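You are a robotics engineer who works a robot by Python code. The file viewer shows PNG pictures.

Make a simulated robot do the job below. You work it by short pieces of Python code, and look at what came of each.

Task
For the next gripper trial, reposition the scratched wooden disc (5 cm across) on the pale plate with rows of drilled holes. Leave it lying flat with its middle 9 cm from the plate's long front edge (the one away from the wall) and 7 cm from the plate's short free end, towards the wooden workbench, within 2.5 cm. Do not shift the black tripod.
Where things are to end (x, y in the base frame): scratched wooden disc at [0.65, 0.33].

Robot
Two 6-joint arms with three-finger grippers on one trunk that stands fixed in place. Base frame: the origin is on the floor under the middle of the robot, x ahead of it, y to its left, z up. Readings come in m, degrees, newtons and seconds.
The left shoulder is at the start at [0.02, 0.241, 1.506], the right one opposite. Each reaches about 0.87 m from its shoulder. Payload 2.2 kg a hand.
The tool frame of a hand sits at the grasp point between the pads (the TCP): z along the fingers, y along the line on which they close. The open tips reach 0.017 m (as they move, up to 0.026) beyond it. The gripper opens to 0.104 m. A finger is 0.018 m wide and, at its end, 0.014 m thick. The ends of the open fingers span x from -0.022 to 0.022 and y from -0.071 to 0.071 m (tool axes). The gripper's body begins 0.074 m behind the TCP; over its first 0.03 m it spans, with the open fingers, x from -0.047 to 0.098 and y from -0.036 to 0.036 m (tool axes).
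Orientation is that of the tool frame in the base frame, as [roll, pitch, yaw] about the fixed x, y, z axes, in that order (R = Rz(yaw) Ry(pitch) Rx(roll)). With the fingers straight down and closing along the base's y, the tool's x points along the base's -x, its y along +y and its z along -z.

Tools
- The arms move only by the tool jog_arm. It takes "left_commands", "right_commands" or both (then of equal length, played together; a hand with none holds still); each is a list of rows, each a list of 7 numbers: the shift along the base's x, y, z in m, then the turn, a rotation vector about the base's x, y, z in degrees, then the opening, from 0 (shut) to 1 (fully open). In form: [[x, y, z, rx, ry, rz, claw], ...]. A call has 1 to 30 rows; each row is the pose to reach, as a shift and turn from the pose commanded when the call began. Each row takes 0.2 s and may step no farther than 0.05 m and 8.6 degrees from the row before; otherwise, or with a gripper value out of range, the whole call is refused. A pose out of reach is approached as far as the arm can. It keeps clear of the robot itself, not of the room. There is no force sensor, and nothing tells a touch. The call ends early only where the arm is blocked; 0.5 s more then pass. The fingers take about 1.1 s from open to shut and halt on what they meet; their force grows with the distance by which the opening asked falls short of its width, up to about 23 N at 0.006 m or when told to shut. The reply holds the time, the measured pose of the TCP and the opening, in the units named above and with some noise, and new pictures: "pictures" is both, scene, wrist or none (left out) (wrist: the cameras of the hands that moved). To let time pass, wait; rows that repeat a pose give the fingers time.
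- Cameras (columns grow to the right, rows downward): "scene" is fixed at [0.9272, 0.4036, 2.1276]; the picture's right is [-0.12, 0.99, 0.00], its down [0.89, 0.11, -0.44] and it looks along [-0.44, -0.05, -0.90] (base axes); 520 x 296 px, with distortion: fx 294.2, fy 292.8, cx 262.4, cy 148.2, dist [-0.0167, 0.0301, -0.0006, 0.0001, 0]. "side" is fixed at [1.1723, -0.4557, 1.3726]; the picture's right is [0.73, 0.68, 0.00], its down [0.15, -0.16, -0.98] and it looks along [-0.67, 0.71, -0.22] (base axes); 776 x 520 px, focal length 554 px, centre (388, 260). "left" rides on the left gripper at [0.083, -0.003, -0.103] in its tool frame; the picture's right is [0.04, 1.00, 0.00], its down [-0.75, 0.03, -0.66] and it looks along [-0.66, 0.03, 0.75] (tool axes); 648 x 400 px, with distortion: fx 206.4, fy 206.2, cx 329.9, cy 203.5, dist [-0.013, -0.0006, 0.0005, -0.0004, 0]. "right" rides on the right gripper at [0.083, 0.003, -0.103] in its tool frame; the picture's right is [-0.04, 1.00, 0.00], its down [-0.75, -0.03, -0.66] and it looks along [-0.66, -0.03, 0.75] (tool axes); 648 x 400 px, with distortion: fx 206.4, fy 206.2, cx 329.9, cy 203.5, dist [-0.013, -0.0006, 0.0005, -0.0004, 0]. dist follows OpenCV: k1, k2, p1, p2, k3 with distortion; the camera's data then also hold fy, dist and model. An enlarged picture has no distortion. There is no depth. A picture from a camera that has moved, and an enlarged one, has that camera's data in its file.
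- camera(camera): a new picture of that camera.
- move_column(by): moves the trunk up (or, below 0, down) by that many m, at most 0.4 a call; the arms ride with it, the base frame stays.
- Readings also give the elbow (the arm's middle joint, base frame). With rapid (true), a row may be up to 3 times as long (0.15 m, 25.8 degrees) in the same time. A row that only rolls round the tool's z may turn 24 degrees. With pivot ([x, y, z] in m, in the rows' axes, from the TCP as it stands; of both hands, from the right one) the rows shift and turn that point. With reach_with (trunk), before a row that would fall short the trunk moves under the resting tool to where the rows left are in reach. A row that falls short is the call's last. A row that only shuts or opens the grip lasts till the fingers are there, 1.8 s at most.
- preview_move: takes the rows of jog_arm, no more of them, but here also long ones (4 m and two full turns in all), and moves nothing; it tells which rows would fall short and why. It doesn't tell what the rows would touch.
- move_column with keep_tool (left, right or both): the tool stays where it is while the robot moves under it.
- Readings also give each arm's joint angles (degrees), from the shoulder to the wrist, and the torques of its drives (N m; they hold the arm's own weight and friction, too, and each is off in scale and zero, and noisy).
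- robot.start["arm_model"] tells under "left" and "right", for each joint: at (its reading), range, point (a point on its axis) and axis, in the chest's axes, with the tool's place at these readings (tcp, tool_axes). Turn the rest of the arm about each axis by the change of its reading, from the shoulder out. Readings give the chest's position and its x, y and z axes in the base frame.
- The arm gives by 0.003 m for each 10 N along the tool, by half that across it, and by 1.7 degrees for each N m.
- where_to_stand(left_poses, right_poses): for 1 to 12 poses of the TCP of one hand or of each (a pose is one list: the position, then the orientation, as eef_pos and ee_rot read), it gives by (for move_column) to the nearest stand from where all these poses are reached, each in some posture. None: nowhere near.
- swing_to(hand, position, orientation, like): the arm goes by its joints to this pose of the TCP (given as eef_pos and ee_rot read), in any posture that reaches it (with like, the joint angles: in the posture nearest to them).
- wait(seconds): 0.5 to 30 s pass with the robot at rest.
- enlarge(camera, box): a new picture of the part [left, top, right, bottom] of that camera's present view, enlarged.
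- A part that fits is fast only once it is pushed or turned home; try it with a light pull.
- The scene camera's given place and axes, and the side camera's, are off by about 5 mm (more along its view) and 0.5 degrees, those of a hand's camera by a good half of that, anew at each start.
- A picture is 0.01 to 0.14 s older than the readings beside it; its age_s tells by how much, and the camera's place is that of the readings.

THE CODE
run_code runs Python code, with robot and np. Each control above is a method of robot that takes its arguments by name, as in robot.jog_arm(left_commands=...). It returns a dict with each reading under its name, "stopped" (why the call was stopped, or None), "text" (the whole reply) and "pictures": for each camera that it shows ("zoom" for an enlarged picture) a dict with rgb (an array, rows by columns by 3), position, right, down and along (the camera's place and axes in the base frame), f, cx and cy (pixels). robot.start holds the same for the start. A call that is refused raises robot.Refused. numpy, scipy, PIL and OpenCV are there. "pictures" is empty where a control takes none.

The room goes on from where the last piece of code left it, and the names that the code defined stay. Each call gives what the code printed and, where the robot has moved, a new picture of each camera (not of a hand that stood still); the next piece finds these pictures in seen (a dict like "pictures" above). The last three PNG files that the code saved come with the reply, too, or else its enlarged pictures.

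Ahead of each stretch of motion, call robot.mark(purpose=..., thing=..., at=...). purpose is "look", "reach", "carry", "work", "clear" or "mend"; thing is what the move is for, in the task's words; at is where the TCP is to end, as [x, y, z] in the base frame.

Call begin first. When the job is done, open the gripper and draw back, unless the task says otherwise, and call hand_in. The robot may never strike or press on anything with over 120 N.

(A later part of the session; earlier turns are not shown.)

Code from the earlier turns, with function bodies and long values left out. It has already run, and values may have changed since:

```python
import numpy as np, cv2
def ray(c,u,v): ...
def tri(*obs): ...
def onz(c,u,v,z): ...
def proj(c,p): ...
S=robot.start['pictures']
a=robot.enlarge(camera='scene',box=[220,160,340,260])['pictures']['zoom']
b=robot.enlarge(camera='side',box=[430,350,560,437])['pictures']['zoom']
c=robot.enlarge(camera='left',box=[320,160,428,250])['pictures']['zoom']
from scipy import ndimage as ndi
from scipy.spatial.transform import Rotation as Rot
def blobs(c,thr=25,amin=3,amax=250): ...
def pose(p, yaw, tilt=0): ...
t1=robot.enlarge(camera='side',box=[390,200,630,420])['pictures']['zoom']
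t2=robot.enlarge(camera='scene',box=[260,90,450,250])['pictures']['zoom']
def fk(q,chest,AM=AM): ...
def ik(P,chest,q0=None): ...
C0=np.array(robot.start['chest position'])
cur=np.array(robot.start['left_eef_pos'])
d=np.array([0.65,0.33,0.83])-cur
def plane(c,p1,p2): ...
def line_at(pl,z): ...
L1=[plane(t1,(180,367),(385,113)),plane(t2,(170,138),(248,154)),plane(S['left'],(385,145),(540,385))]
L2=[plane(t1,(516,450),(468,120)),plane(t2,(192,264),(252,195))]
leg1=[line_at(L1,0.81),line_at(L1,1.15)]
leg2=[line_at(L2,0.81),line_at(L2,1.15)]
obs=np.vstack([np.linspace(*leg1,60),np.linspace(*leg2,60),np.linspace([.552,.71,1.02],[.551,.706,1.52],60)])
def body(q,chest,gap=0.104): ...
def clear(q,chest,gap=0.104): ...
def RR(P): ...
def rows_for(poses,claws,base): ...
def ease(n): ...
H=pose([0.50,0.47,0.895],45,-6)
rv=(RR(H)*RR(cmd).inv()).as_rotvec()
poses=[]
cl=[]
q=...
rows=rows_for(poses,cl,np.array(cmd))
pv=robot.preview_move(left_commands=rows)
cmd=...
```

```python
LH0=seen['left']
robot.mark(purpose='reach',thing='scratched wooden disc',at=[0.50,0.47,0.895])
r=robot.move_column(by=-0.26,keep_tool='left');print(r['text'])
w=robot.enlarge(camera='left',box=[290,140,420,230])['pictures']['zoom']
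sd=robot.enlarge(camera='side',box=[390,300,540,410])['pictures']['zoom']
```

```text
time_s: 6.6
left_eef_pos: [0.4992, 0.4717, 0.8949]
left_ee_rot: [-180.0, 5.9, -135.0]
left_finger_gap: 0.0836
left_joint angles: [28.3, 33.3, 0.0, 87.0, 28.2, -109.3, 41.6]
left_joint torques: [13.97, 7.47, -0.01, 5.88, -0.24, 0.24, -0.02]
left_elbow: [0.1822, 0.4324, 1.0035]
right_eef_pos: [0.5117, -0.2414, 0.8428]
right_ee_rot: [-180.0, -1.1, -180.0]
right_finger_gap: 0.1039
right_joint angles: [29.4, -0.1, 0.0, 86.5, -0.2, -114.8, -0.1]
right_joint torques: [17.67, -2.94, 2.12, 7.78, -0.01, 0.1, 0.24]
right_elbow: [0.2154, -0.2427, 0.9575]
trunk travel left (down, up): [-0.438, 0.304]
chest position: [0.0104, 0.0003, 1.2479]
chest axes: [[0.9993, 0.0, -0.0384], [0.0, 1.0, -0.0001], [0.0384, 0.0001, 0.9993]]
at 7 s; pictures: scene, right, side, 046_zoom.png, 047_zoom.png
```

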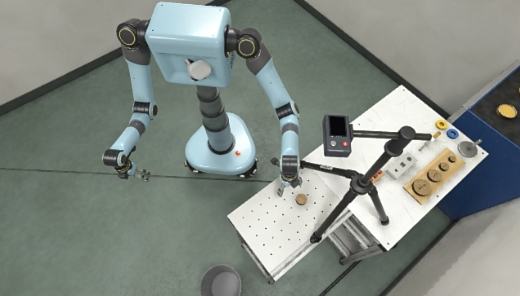

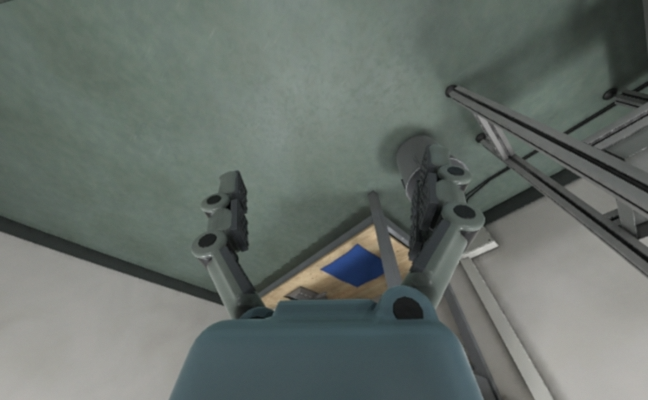

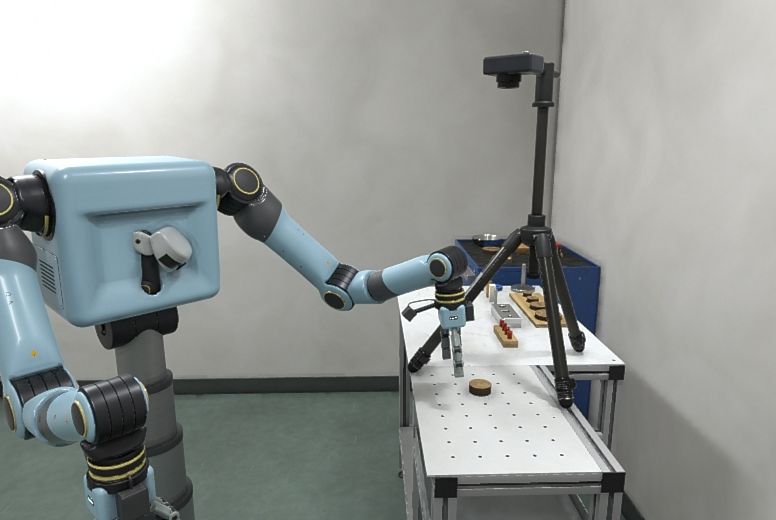

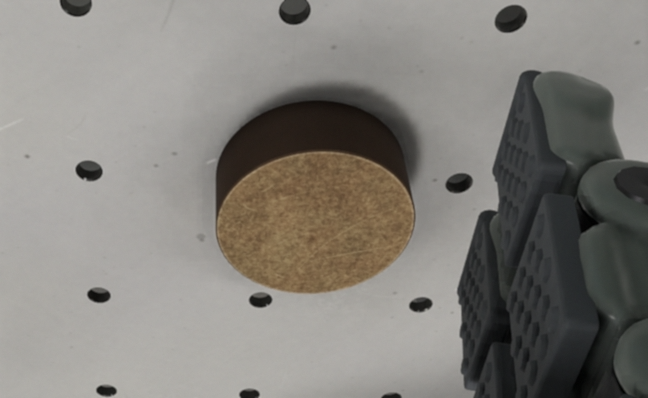

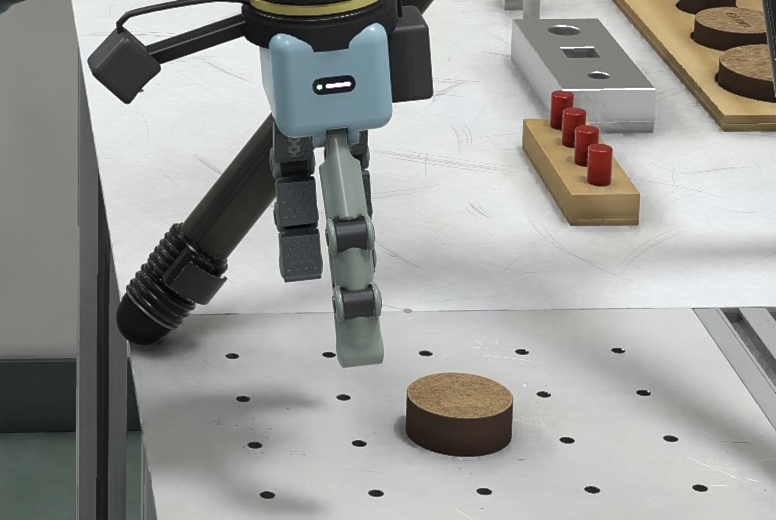

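```python
rgb=w['rgb'].astype(int)
m=((rgb[...,0]-rgb[...,2])>30)&(rgb[...,0]>100)
m=ndi.binary_fill_holes(ndi.binary_closing(m,iterations=2));lab,n=ndi.label(m);m=lab==lab[222,315]
cn=max(cv2.findContours(m.astype(np.uint8),cv2.RETR_EXTERNAL,cv2.CHAIN_APPROX_NONE)[0],key=len)[:,0]
def circ(c,cn,z):
    P=np.array([onz(c,u,v,z)[:2] for u,v in cn[::4]])
    A=np.c_[2*P,np.ones(len(P))];s=np.linalg.lstsq(A,(P**2).sum(1),rcond=None)[0]
    rr=np.sqrt(s[2]+s[:2]@s[:2]);return s[:2].round(4),round(2*rr,4),np.std(np.linalg.norm(P-s[:2],axis=1)).round(5)
np.set_printoptions(precision=4)
for z in (0.815,0.82,0.825): print(z,circ(w,cn,z))
print(tri((w,315.5,222),(c,320,225.5)),tri((w,315.5,222),(a,323,113.5),(b,300,201),(c,320,225.5)))
LH=robot.camera(camera='left')['pictures']['left']
hp=blobs(LH,30,3,120)
ex=np.array([-.7071,.7071]);ey=np.array([.7071,.7071])
for z in (0.795,0.80,0.805):
    P=np.array([onz(LH,u,v,z)[:2] for u,v in hp]);G=np.c_[(P-[0.6374,0.2835])@ex,(P-[0.6374,0.2835])@ey]/0.05
    I=G.round();ok=(np.abs(G-I).max(1)<.25)&(I[:,0]>=0)&(I[:,0]<=7)&(I[:,1]>=0)&(I[:,1]<=3)
    A=np.c_[I[ok],np.ones(ok.sum())];s=np.linalg.lstsq(A,P[ok],rcond=None)[0]
    print(z,ok.sum(),np.linalg.norm(s[0]).round(5),np.linalg.norm(s[1]).round(5),s.ravel(),np.abs(A@s-P[ok]).max().round(4))
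print(tri((w,89,170),(c,224.5,256)),tri((w,459,183),(c,433.5,214)),tri((w,295,10),(c,240.5,155)),tri((w,511,18),(c,324,98.5)))
```

```text
0.815 (array([0.5276, 0.5417]), np.float64(0.0508), np.float64(0.00014))
0.82 (array([0.5249, 0.5377]), np.float64(0.0493), np.float64(0.00014))
0.825 (array([0.5222, 0.5337]), np.float64(0.0479), np.float64(0.00014))
(array([0.5234, 0.5364, 0.8198]), [0.0002, 0.0002]) (array([0.5241, 0.5372, 0.821 ]), [0.0014, 0.0022, 0.0047, 0.0017])
0.795 29 0.05099 0.04947 [-0.0361  0.036   0.0353  0.0347  0.6433  0.2823] 0.0131
0.8 27 0.04974 0.04943 [-0.0352  0.0352  0.0351  0.0348  0.6374  0.2844] 0.0139
0.805 27 0.04892 0.04834 [-0.0344  0.0347  0.034   0.0344  0.6326  0.2862] 0.0103
(array([0.5648, 0.4946, 0.8021]), [0.0005, 0.0005]) (array([0.5042, 0.5791, 0.8103]), [0.0174, 0.0174]) (array([0.4955, 0.4953, 0.8011]), [0.0007, 0.0007]) (array([0.4604, 0.5305, 0.8009]), [0.0008, 0.0008])
at 7 s; pictures: none, as the robot has not moved
```

```python
cur=np.array(list(r['left_eef_pos'])+list(r['left_ee_rot']))
base=np.array(H)
G=np.array([0.5232,0.5357,0.832])
def bez(pts,s):
    pts=np.array(pts,float)
    while len(pts)>1: pts=pts[:-1]*(1-s)+pts[1:]*s
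    return pts[0]
base[:3]=[0.4995,0.4712,0.895]
poses=[pose(bez([base[:3],[0.523,0.525,0.888],[G[0],G[1],0.875],G],s),45,-6) for s in ease(7)]
print(np.array(poses)[:,:3])
rows=rows_for(poses,[0.8]*7,base)
pv=robot.preview_move(left_commands=rows);print(pv['text'])
if pv['text'].startswith('every row'):
    robot.mark(purpose='reach',thing='scratched wooden disc',at=[float(v) for v in G])
    r=robot.jog_arm(left_commands=rows,pictures='both');print(r['text'])
    w=robot.enlarge(camera='left',box=[230,120,440,260])['pictures']['zoom']
    sd=robot.enlarge(camera='side',box=[420,330,550,417])['pictures']['zoom']
```

```text
[[0.5057 0.4856 0.8928]
 [0.5126 0.5026 0.8887]
 [0.5182 0.5178 0.8818]
 [0.5215 0.5281 0.8713]
 [0.5229 0.5335 0.8578]
 [0.5232 0.5354 0.8436]
 [0.5232 0.5357 0.832 ]]
every row is in reach
time_s: 8.6
left_eef_pos: [0.5214, 0.534, 0.831]
left_ee_rot: [179.9, 5.9, -135.0]
left_finger_gap: 0.0836
left_joint angles: [33.0, 33.5, 0.0, 65.1, 25.6, -94.4, 30.9]
left_joint torques: [15.18, 8.38, -0.1, 6.71, -0.06, 0.13, 0.02]
left_elbow: [0.203, 0.433, 1.017]
right_eef_pos: [0.5126, -0.2411, 0.8437]
right_ee_rot: [-180.0, -1.2, -180.0]
right_finger_gap: 0.1039
right_joint angles: [29.4, -0.1, 0.0, 86.4, -0.2, -114.8, -0.1]
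right_joint torques: [18.13, -2.58, 2.16, 7.92, -0.03, 0.04, 0.22]
right_elbow: [0.2154, -0.2427, 0.9575]
left joints allow a turn about the tool's z of: [200.0, -140.0]
trunk travel left (down, up): [-0.438, 0.304]
chest position: [0.0105, 0.0004, 1.2479]
chest axes: [[0.9993, 0.0, -0.0385], [0.0, 1.0, -0.0001], [0.0385, 0.0001, 0.9993]]
at 9 s; pictures: scene, left, side, 052_zoom.png, 053_zoom.png
```

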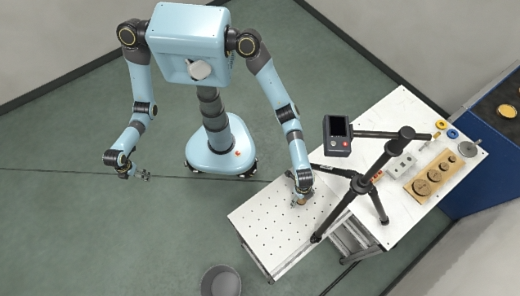

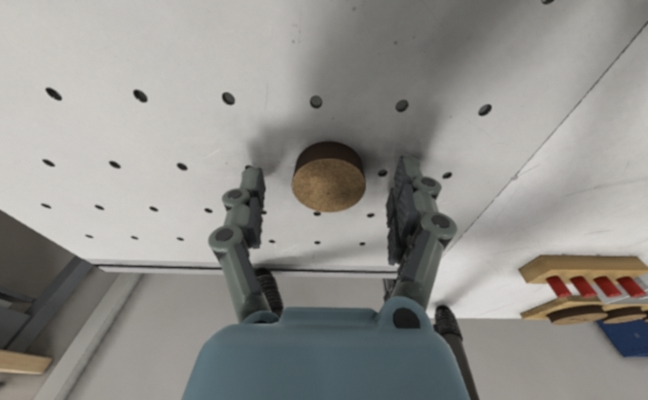

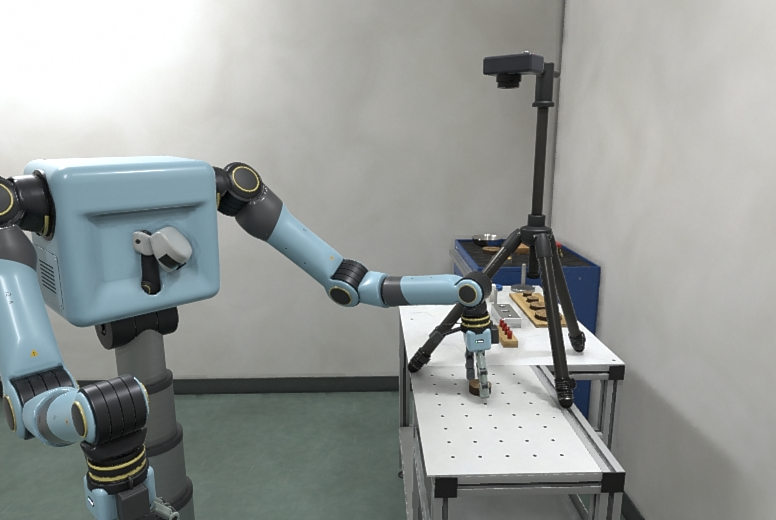

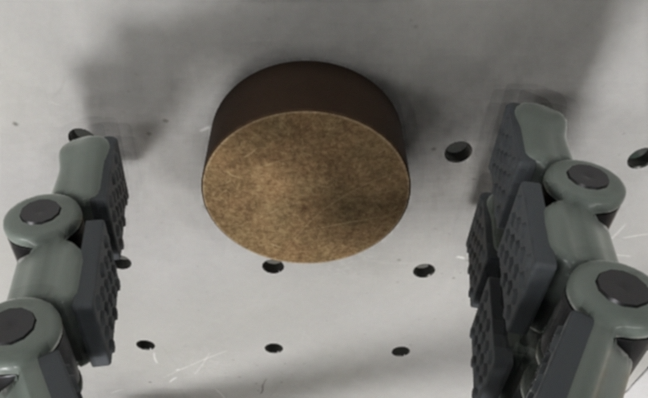

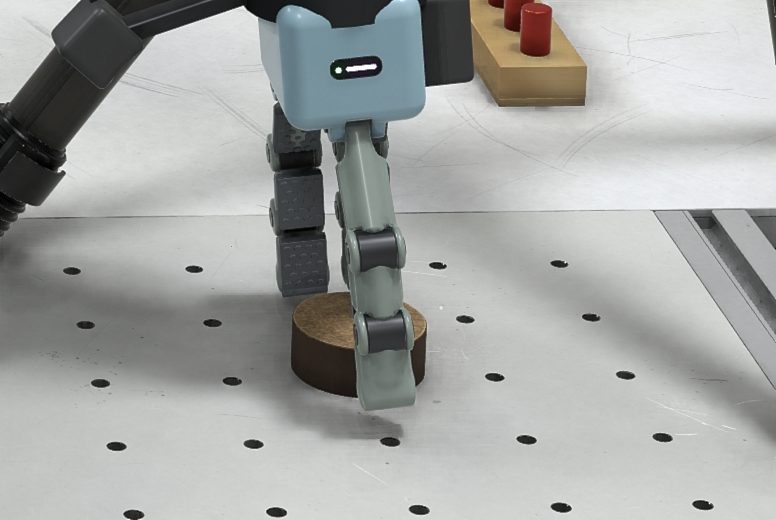

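```python
robot.mark(purpose='reach',thing='scratched wooden disc',at=[float(v) for v in G])
r=robot.jog_arm(left_commands=[[0,0,0,0,0,0,0.36]],pictures='both');print(r['text'])
w=robot.enlarge(camera='left',box=[230,120,440,260])['pictures']['zoom']
sd=robot.enlarge(camera='side',box=[420,330,550,417])['pictures']['zoom']
```

```text
time_s: 9.3
left_eef_pos: [0.5225, 0.536, 0.8326]
left_ee_rot: [180.0, 5.8, -135.0]
left_finger_gap: 0.0496
left_joint angles: [33.0, 33.6, 0.0, 65.2, 25.7, -94.5, 31.0]
left_joint torques: [15.26, 8.22, -0.26, 6.42, 0.17, 0.18, 0.0]
left_elbow: [0.203, 0.4344, 1.0185]
right_eef_pos: [0.5125, -0.241, 0.8437]
right_ee_rot: [-180.0, -1.2, -180.0]
right_finger_gap: 0.1039
right_joint angles: [29.4, -0.1, 0.0, 86.4, -0.2, -114.7, -0.1]
right_joint torques: [17.89, -2.49, 2.17, 7.96, 0.03, 0.03, 0.21]
right_elbow: [0.2154, -0.2427, 0.9575]
left joints allow a turn about the tool's z of: [200.0, -140.0]
trunk travel left (down, up): [-0.438, 0.304]
chest position: [0.0104, 0.0003, 1.2479]
chest axes: [[0.9993, 0.0001, -0.0384], [-0.0001, 1.0, -0.0001], [0.0384, 0.0001, 0.9993]]
at 9 s; pictures: scene, left, side, 056_zoom.png, 057_zoom.png
```

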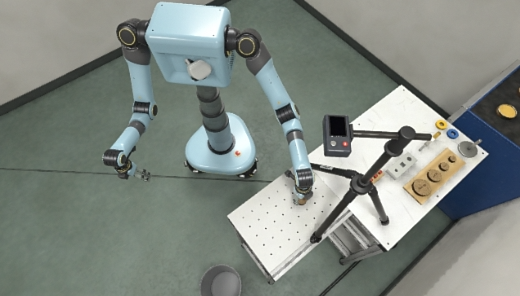

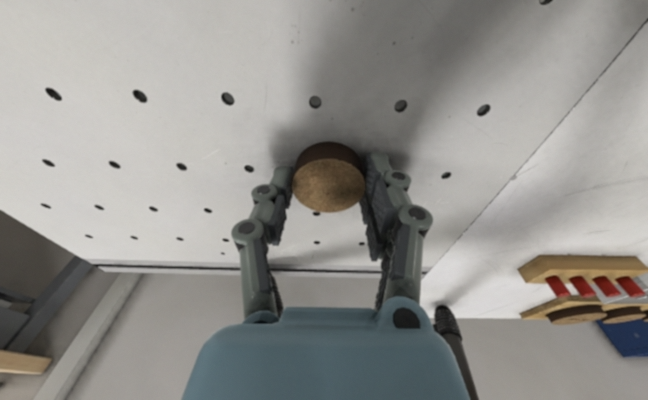

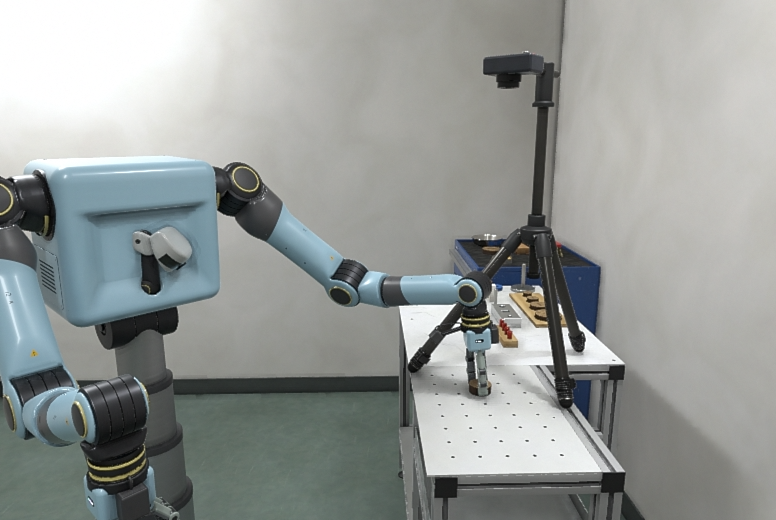

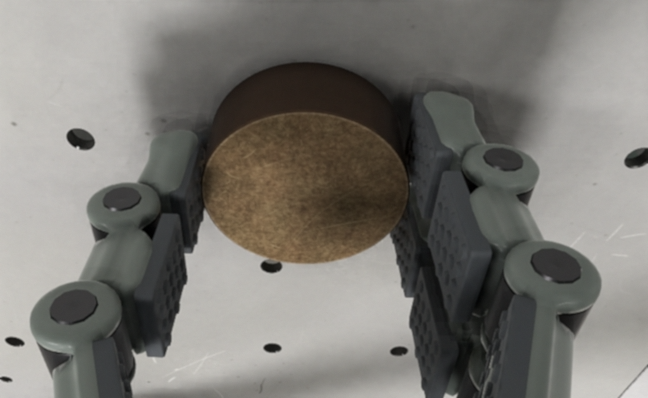

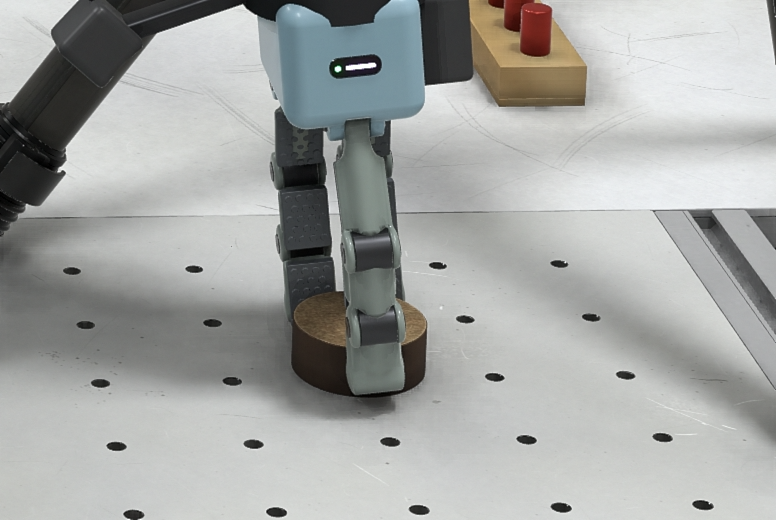

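```python
D=np.array([0.650-0.5245,0.329-0.537,0.0])
ctrl=[[0,0,0],[0,0,0.05],[D[0]*0.1,D[1]*0.1,0.055],[D[0]*0.9,D[1]*0.9,0.055],[D[0],D[1],0.05],[D[0],D[1],0.02],D]
n=14;ss=np.arange(1,n+1)/n
rows=[[float(v) for v in bez(ctrl,s)]+[0,0,0,0.36] for s in (0.6*ss+0.4*(0.5-0.5*np.cos(np.pi*ss)))]
print(np.array(rows)[:,:3], np.linalg.norm(np.diff(np.array(rows)[:,:3],axis=0),axis=1).max())
pv=robot.preview_move(left_commands=rows);print(pv['text'])
if pv['text'].startswith('every row'):
    robot.mark(purpose='carry',thing='scratched wooden disc',at=[float(v) for v in G+D])
    r=robot.jog_arm(left_commands=rows,pictures='both');print(r['text'])
    w=robot.enlarge(camera='left',box=[230,120,440,260])['pictures']['zoom']
    sd=robot.enlarge(camera='side',box=[420,390,560,484])['pictures']['zoom']
```

```text
[[ 0.0006 -0.001   0.0129]
 [ 0.0034 -0.0057  0.025 ]
 [ 0.0104 -0.0172  0.0352]
 [ 0.0227 -0.0376  0.0428]
 [ 0.0401 -0.0665  0.0476]
 [ 0.0607 -0.1006  0.0494]
 [ 0.0814 -0.1349  0.0484]
 [ 0.0991 -0.1642  0.0447]
 [ 0.1119 -0.1855  0.0387]
 [ 0.1198 -0.1985  0.0309]
 [ 0.1237 -0.2049  0.0222]
 [ 0.1251 -0.2074  0.0136]
 [ 0.1255 -0.2079  0.006 ]
 [ 0.1255 -0.208   0.    ]] 0.04000882813061587
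every row is in reach
time_s: 12.7
left_eef_pos: [0.6455, 0.3309, 0.8438]
left_ee_rot: [178.4, 5.7, -135.2]
left_finger_gap: 0.0405
left_joint angles: [55.3, 6.6, 0.0, 39.7, -0.9, -89.7, 39.7]
left_joint torques: [11.2, -2.8, -0.29, 2.01, 3.32, 2.29, 0.16]
left_elbow: [0.3201, 0.2815, 1.0665]
right_eef_pos: [0.5105, -0.2415, 0.8434]
right_ee_rot: [-179.8, -1.1, -180.0]
right_finger_gap: 0.1039
right_joint angles: [29.4, 0.0, 0.0, 86.3, -0.1, -114.7, 0.0]
right_joint torques: [18.31, -1.92, 2.07, 8.12, 0.02, -0.02, 0.19]
right_elbow: [0.2154, -0.2427, 0.9575]
left joints allow a turn about the tool's z of: [210.0, -130.0]
trunk travel left (down, up): [-0.438, 0.304]
chest position: [0.0078, -0.0006, 1.2489]
chest axes: [[0.9994, 0.0006, -0.036], [-0.0006, 1.0, 0.0004], [0.036, -0.0004, 0.9994]]
at 13 s; pictures: scene, left, side, 061_zoom.png, 062_zoom.png
```

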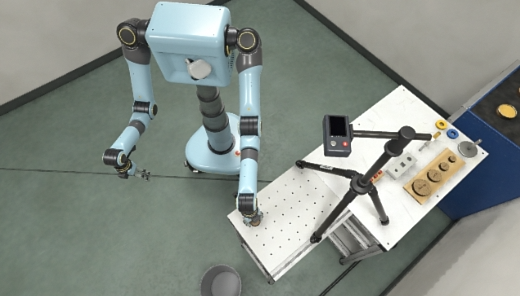

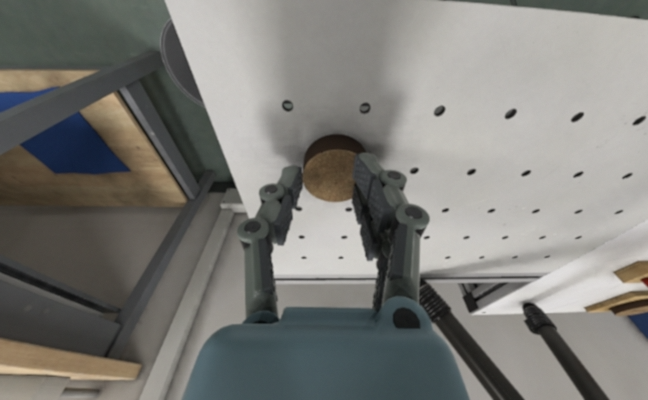

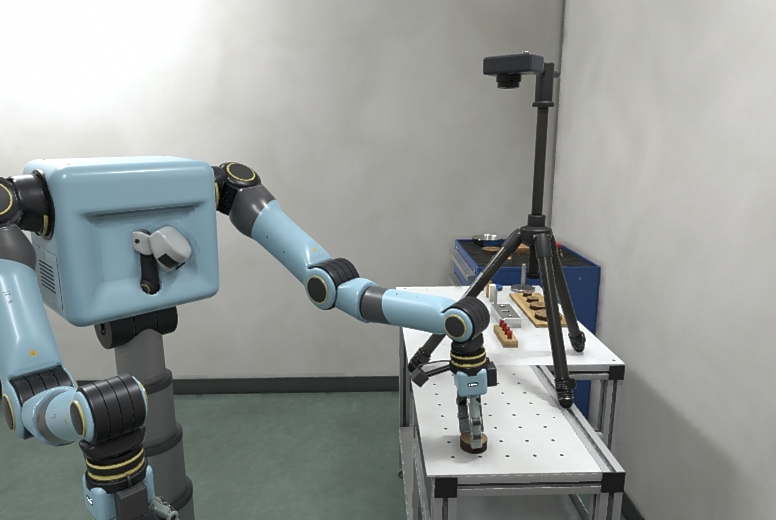

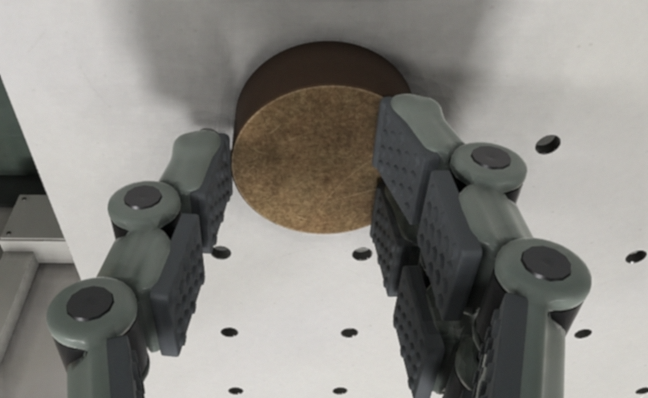

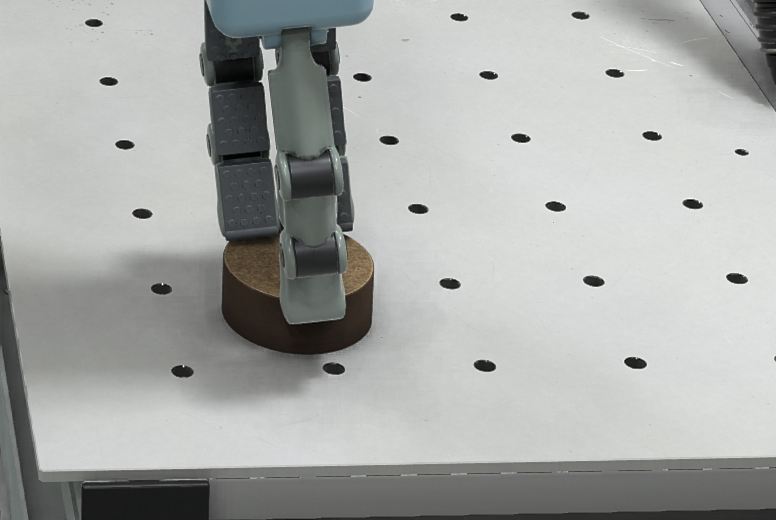

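```python
def topmask(c,seed,d=30,rmin=70):
    rgb=c['rgb'].astype(int)
    m=((rgb[...,0]-rgb[...,2])>d)&(rgb[...,0]>rmin)
    m=ndi.binary_fill_holes(ndi.binary_closing(m,iterations=2));lab,n=ndi.label(m);m=lab==lab[seed[1],seed[0]]
    return max(cv2.findContours(m.astype(np.uint8),cv2.RETR_EXTERNAL,cv2.CHAIN_APPROX_NONE)[0],key=len)[:,0]
cn=topmask(w,(310,160),25,70);cn=cn[cn[:,0]<365]
for z in (0.815,0.82,0.825): print(z,circ(w,cn,z))
print(onz(sd,298,263,0.82))
print([proj(sd,[0.65,0.33,z]) for z in (0.80,0.82)])
```

```text
0.815 (array([0.6491, 0.3422]), np.float64(0.0519), np.float64(0.00013))
0.82 (array([0.6465, 0.3389]), np.float64(0.0498), np.float64(0.00012))
0.825 (array([0.6438, 0.3356]), np.float64(0.0477), np.float64(0.00012))
[0.6462 0.3417 0.82  ]
[array([285.175 , 333.9254]), array([287.1385, 280.262 ])]
at 13 s; pictures: none, as the robot has not moved
```

```python
rows=[[0,0,0.008,0,0,0,0.39],[0,0,0.016,0,0,0,0.42],[0,0,0.028,0,0,0,0.58],[-0.003,0,0.048,0,0,0,0.76],[-0.015,-0.002,0.070,0,0,0,0.92],[-0.035,-0.005,0.087,0,0,0,1.0],[-0.05,-0.008,0.095,0,0,0,1.0]]
pv=robot.preview_move(left_commands=rows);print(pv['text'])
if pv['text'].startswith('every row'):
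    robot.mark(purpose='clear',thing='scratched wooden disc',at=[float(v) for v in G+D+np.array(rows[-1][:3])])
    r=robot.jog_arm(left_commands=rows,pictures='both');print(r['text'])
    w=robot.enlarge(camera='left',box=[230,100,440,240])['pictures']['zoom']
    sd=robot.enlarge(camera='side',box=[420,390,560,484])['pictures']['zoom']
    t1b=robot.enlarge(camera='side',box=[390,200,630,420])['pictures']['zoom']
```

```text
every row is in reach
time_s: 14.6
left_eef_pos: [0.5987, 0.3189, 0.9257]
left_ee_rot: [-179.9, 6.1, -134.8]
left_finger_gap: 0.104
left_joint angles: [45.6, 7.8, 0.0, 73.2, 2.0, -112.1, 40.8]
left_joint torques: [20.03, 2.02, -0.44, 7.29, -0.09, -0.02, -0.01]
left_elbow: [0.2859, 0.2895, 1.0209]
right_eef_pos: [0.5131, -0.2421, 0.8428]
right_ee_rot: [-179.9, -1.1, 179.9]
right_finger_gap: 0.1039
right_joint angles: [29.4, 0.0, 0.0, 86.4, -0.2, -114.8, 0.0]
right_joint torques: [17.58, -2.72, 2.22, 8.35, -0.07, 0.1, 0.2]
right_elbow: [0.2154, -0.2427, 0.9575]
left joints allow a turn about the tool's z of: [210.0, -130.0]
trunk travel left (down, up): [-0.438, 0.304]
chest position: [0.0109, 0.0001, 1.2477]
chest axes: [[0.9993, 0.0, -0.0387], [0.0, 1.0, 0.0], [0.0387, 0.0, 0.9993]]
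at 15 s; pictures: scene, left, side, 066_zoom.png, 067_zoom.png, 068_zoom.png
```

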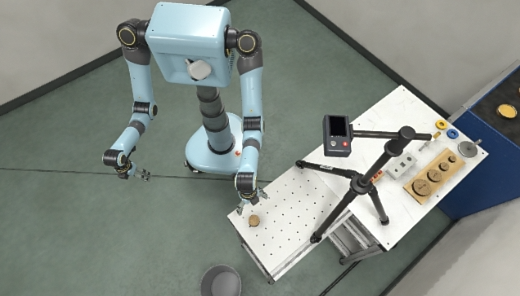

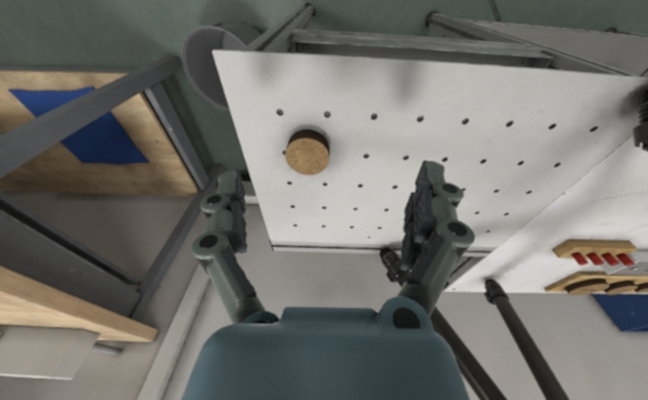

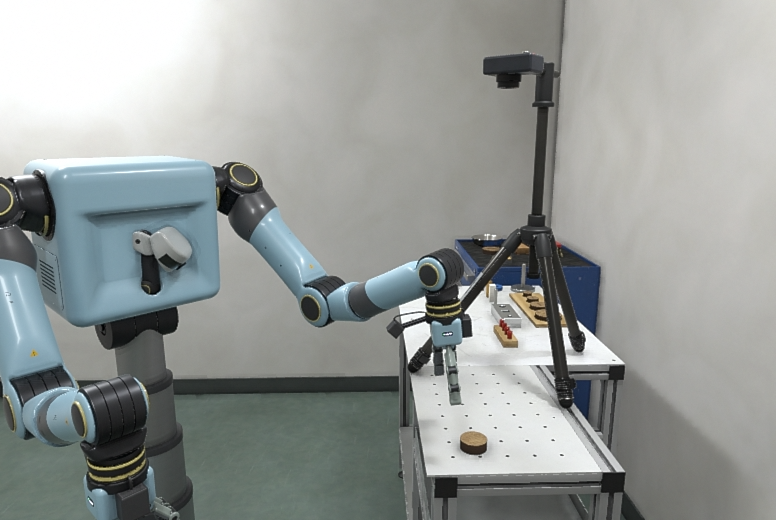

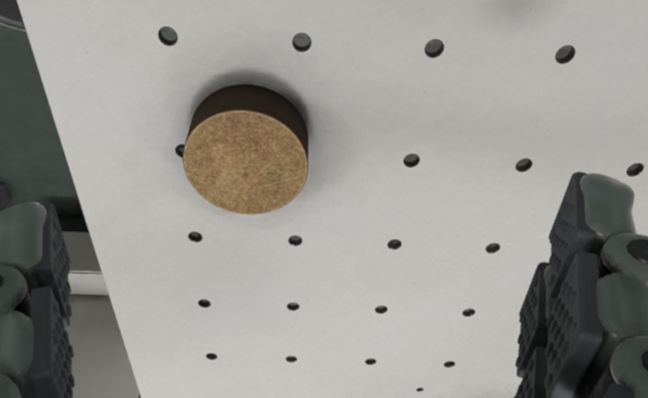

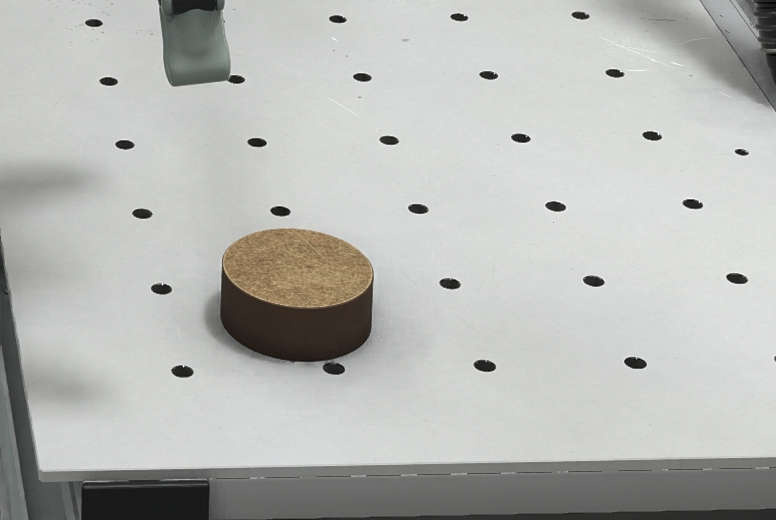

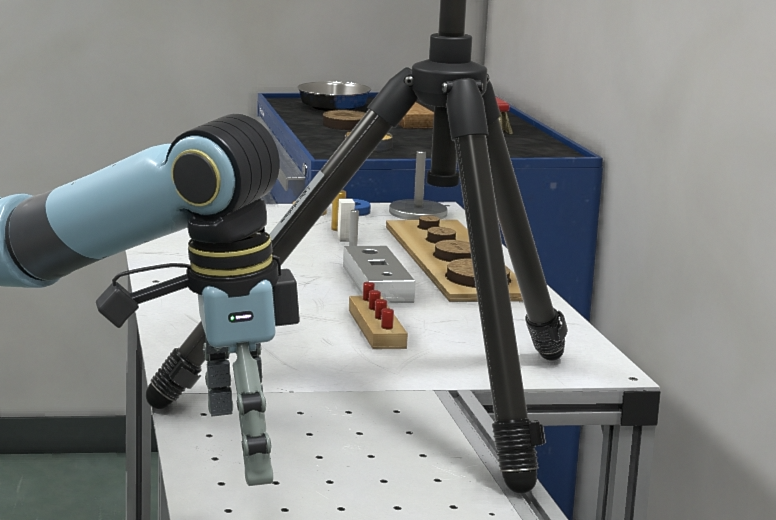

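```python
cn=topmask(w,(246,160));ctr,dia,_=circ(w,cn,0.82);print('disc',ctr,dia,'off goal',np.linalg.norm(ctr-[0.65,0.33]))
L=seen['left']
k=onz(L,213,49.5,0.80)[:2];f=onz(L,600,72,0.80)[:2];e=onz(L,272,245,0.80)[:2]
def dist(p,a_,b_):
    u=(b_-a_)/np.linalg.norm(b_-a_);v=p-a_;return abs(u[0]*v[1]-u[1]*v[0])
print('corner',k,'front edge',dist(ctr,k,f),'short end',dist(ctr,k,e))
g0=cv2.cvtColor(t1['rgb'],cv2.COLOR_RGB2GRAY);g1=cv2.cvtColor(t1b['rgb'],cv2.COLOR_RGB2GRAY)
for nm,(x,y) in dict(foot1=(158,395),foot2=(518,470),foot3=(548,340),hub=(450,75)).items():
    T=g0[y-18:y+18,x-18:x+18];R_=cv2.matchTemplate(g1[y-28:y+28,x-28:x+28],T,cv2.TM_CCOEFF_NORMED)
    print(nm,np.array(np.unravel_index(R_.argmax(),R_.shape))-10,R_.max())
```

```text
disc [0.6471 0.3335] 0.0496 off goal 0.0045453272709454155
corner [0.6364 0.2098] front edge 0.09521046261464274 short end 0.08002954013484016
foot1 [0 0] 0.9860803
foot2 [0 0] 0.97709394
foot3 [0 0] 0.999602
hub [0 0] 0.997653
at 15 s; pictures: none, as the robot has not moved
```

Request:
hand_in()

```text
Handed in.
```

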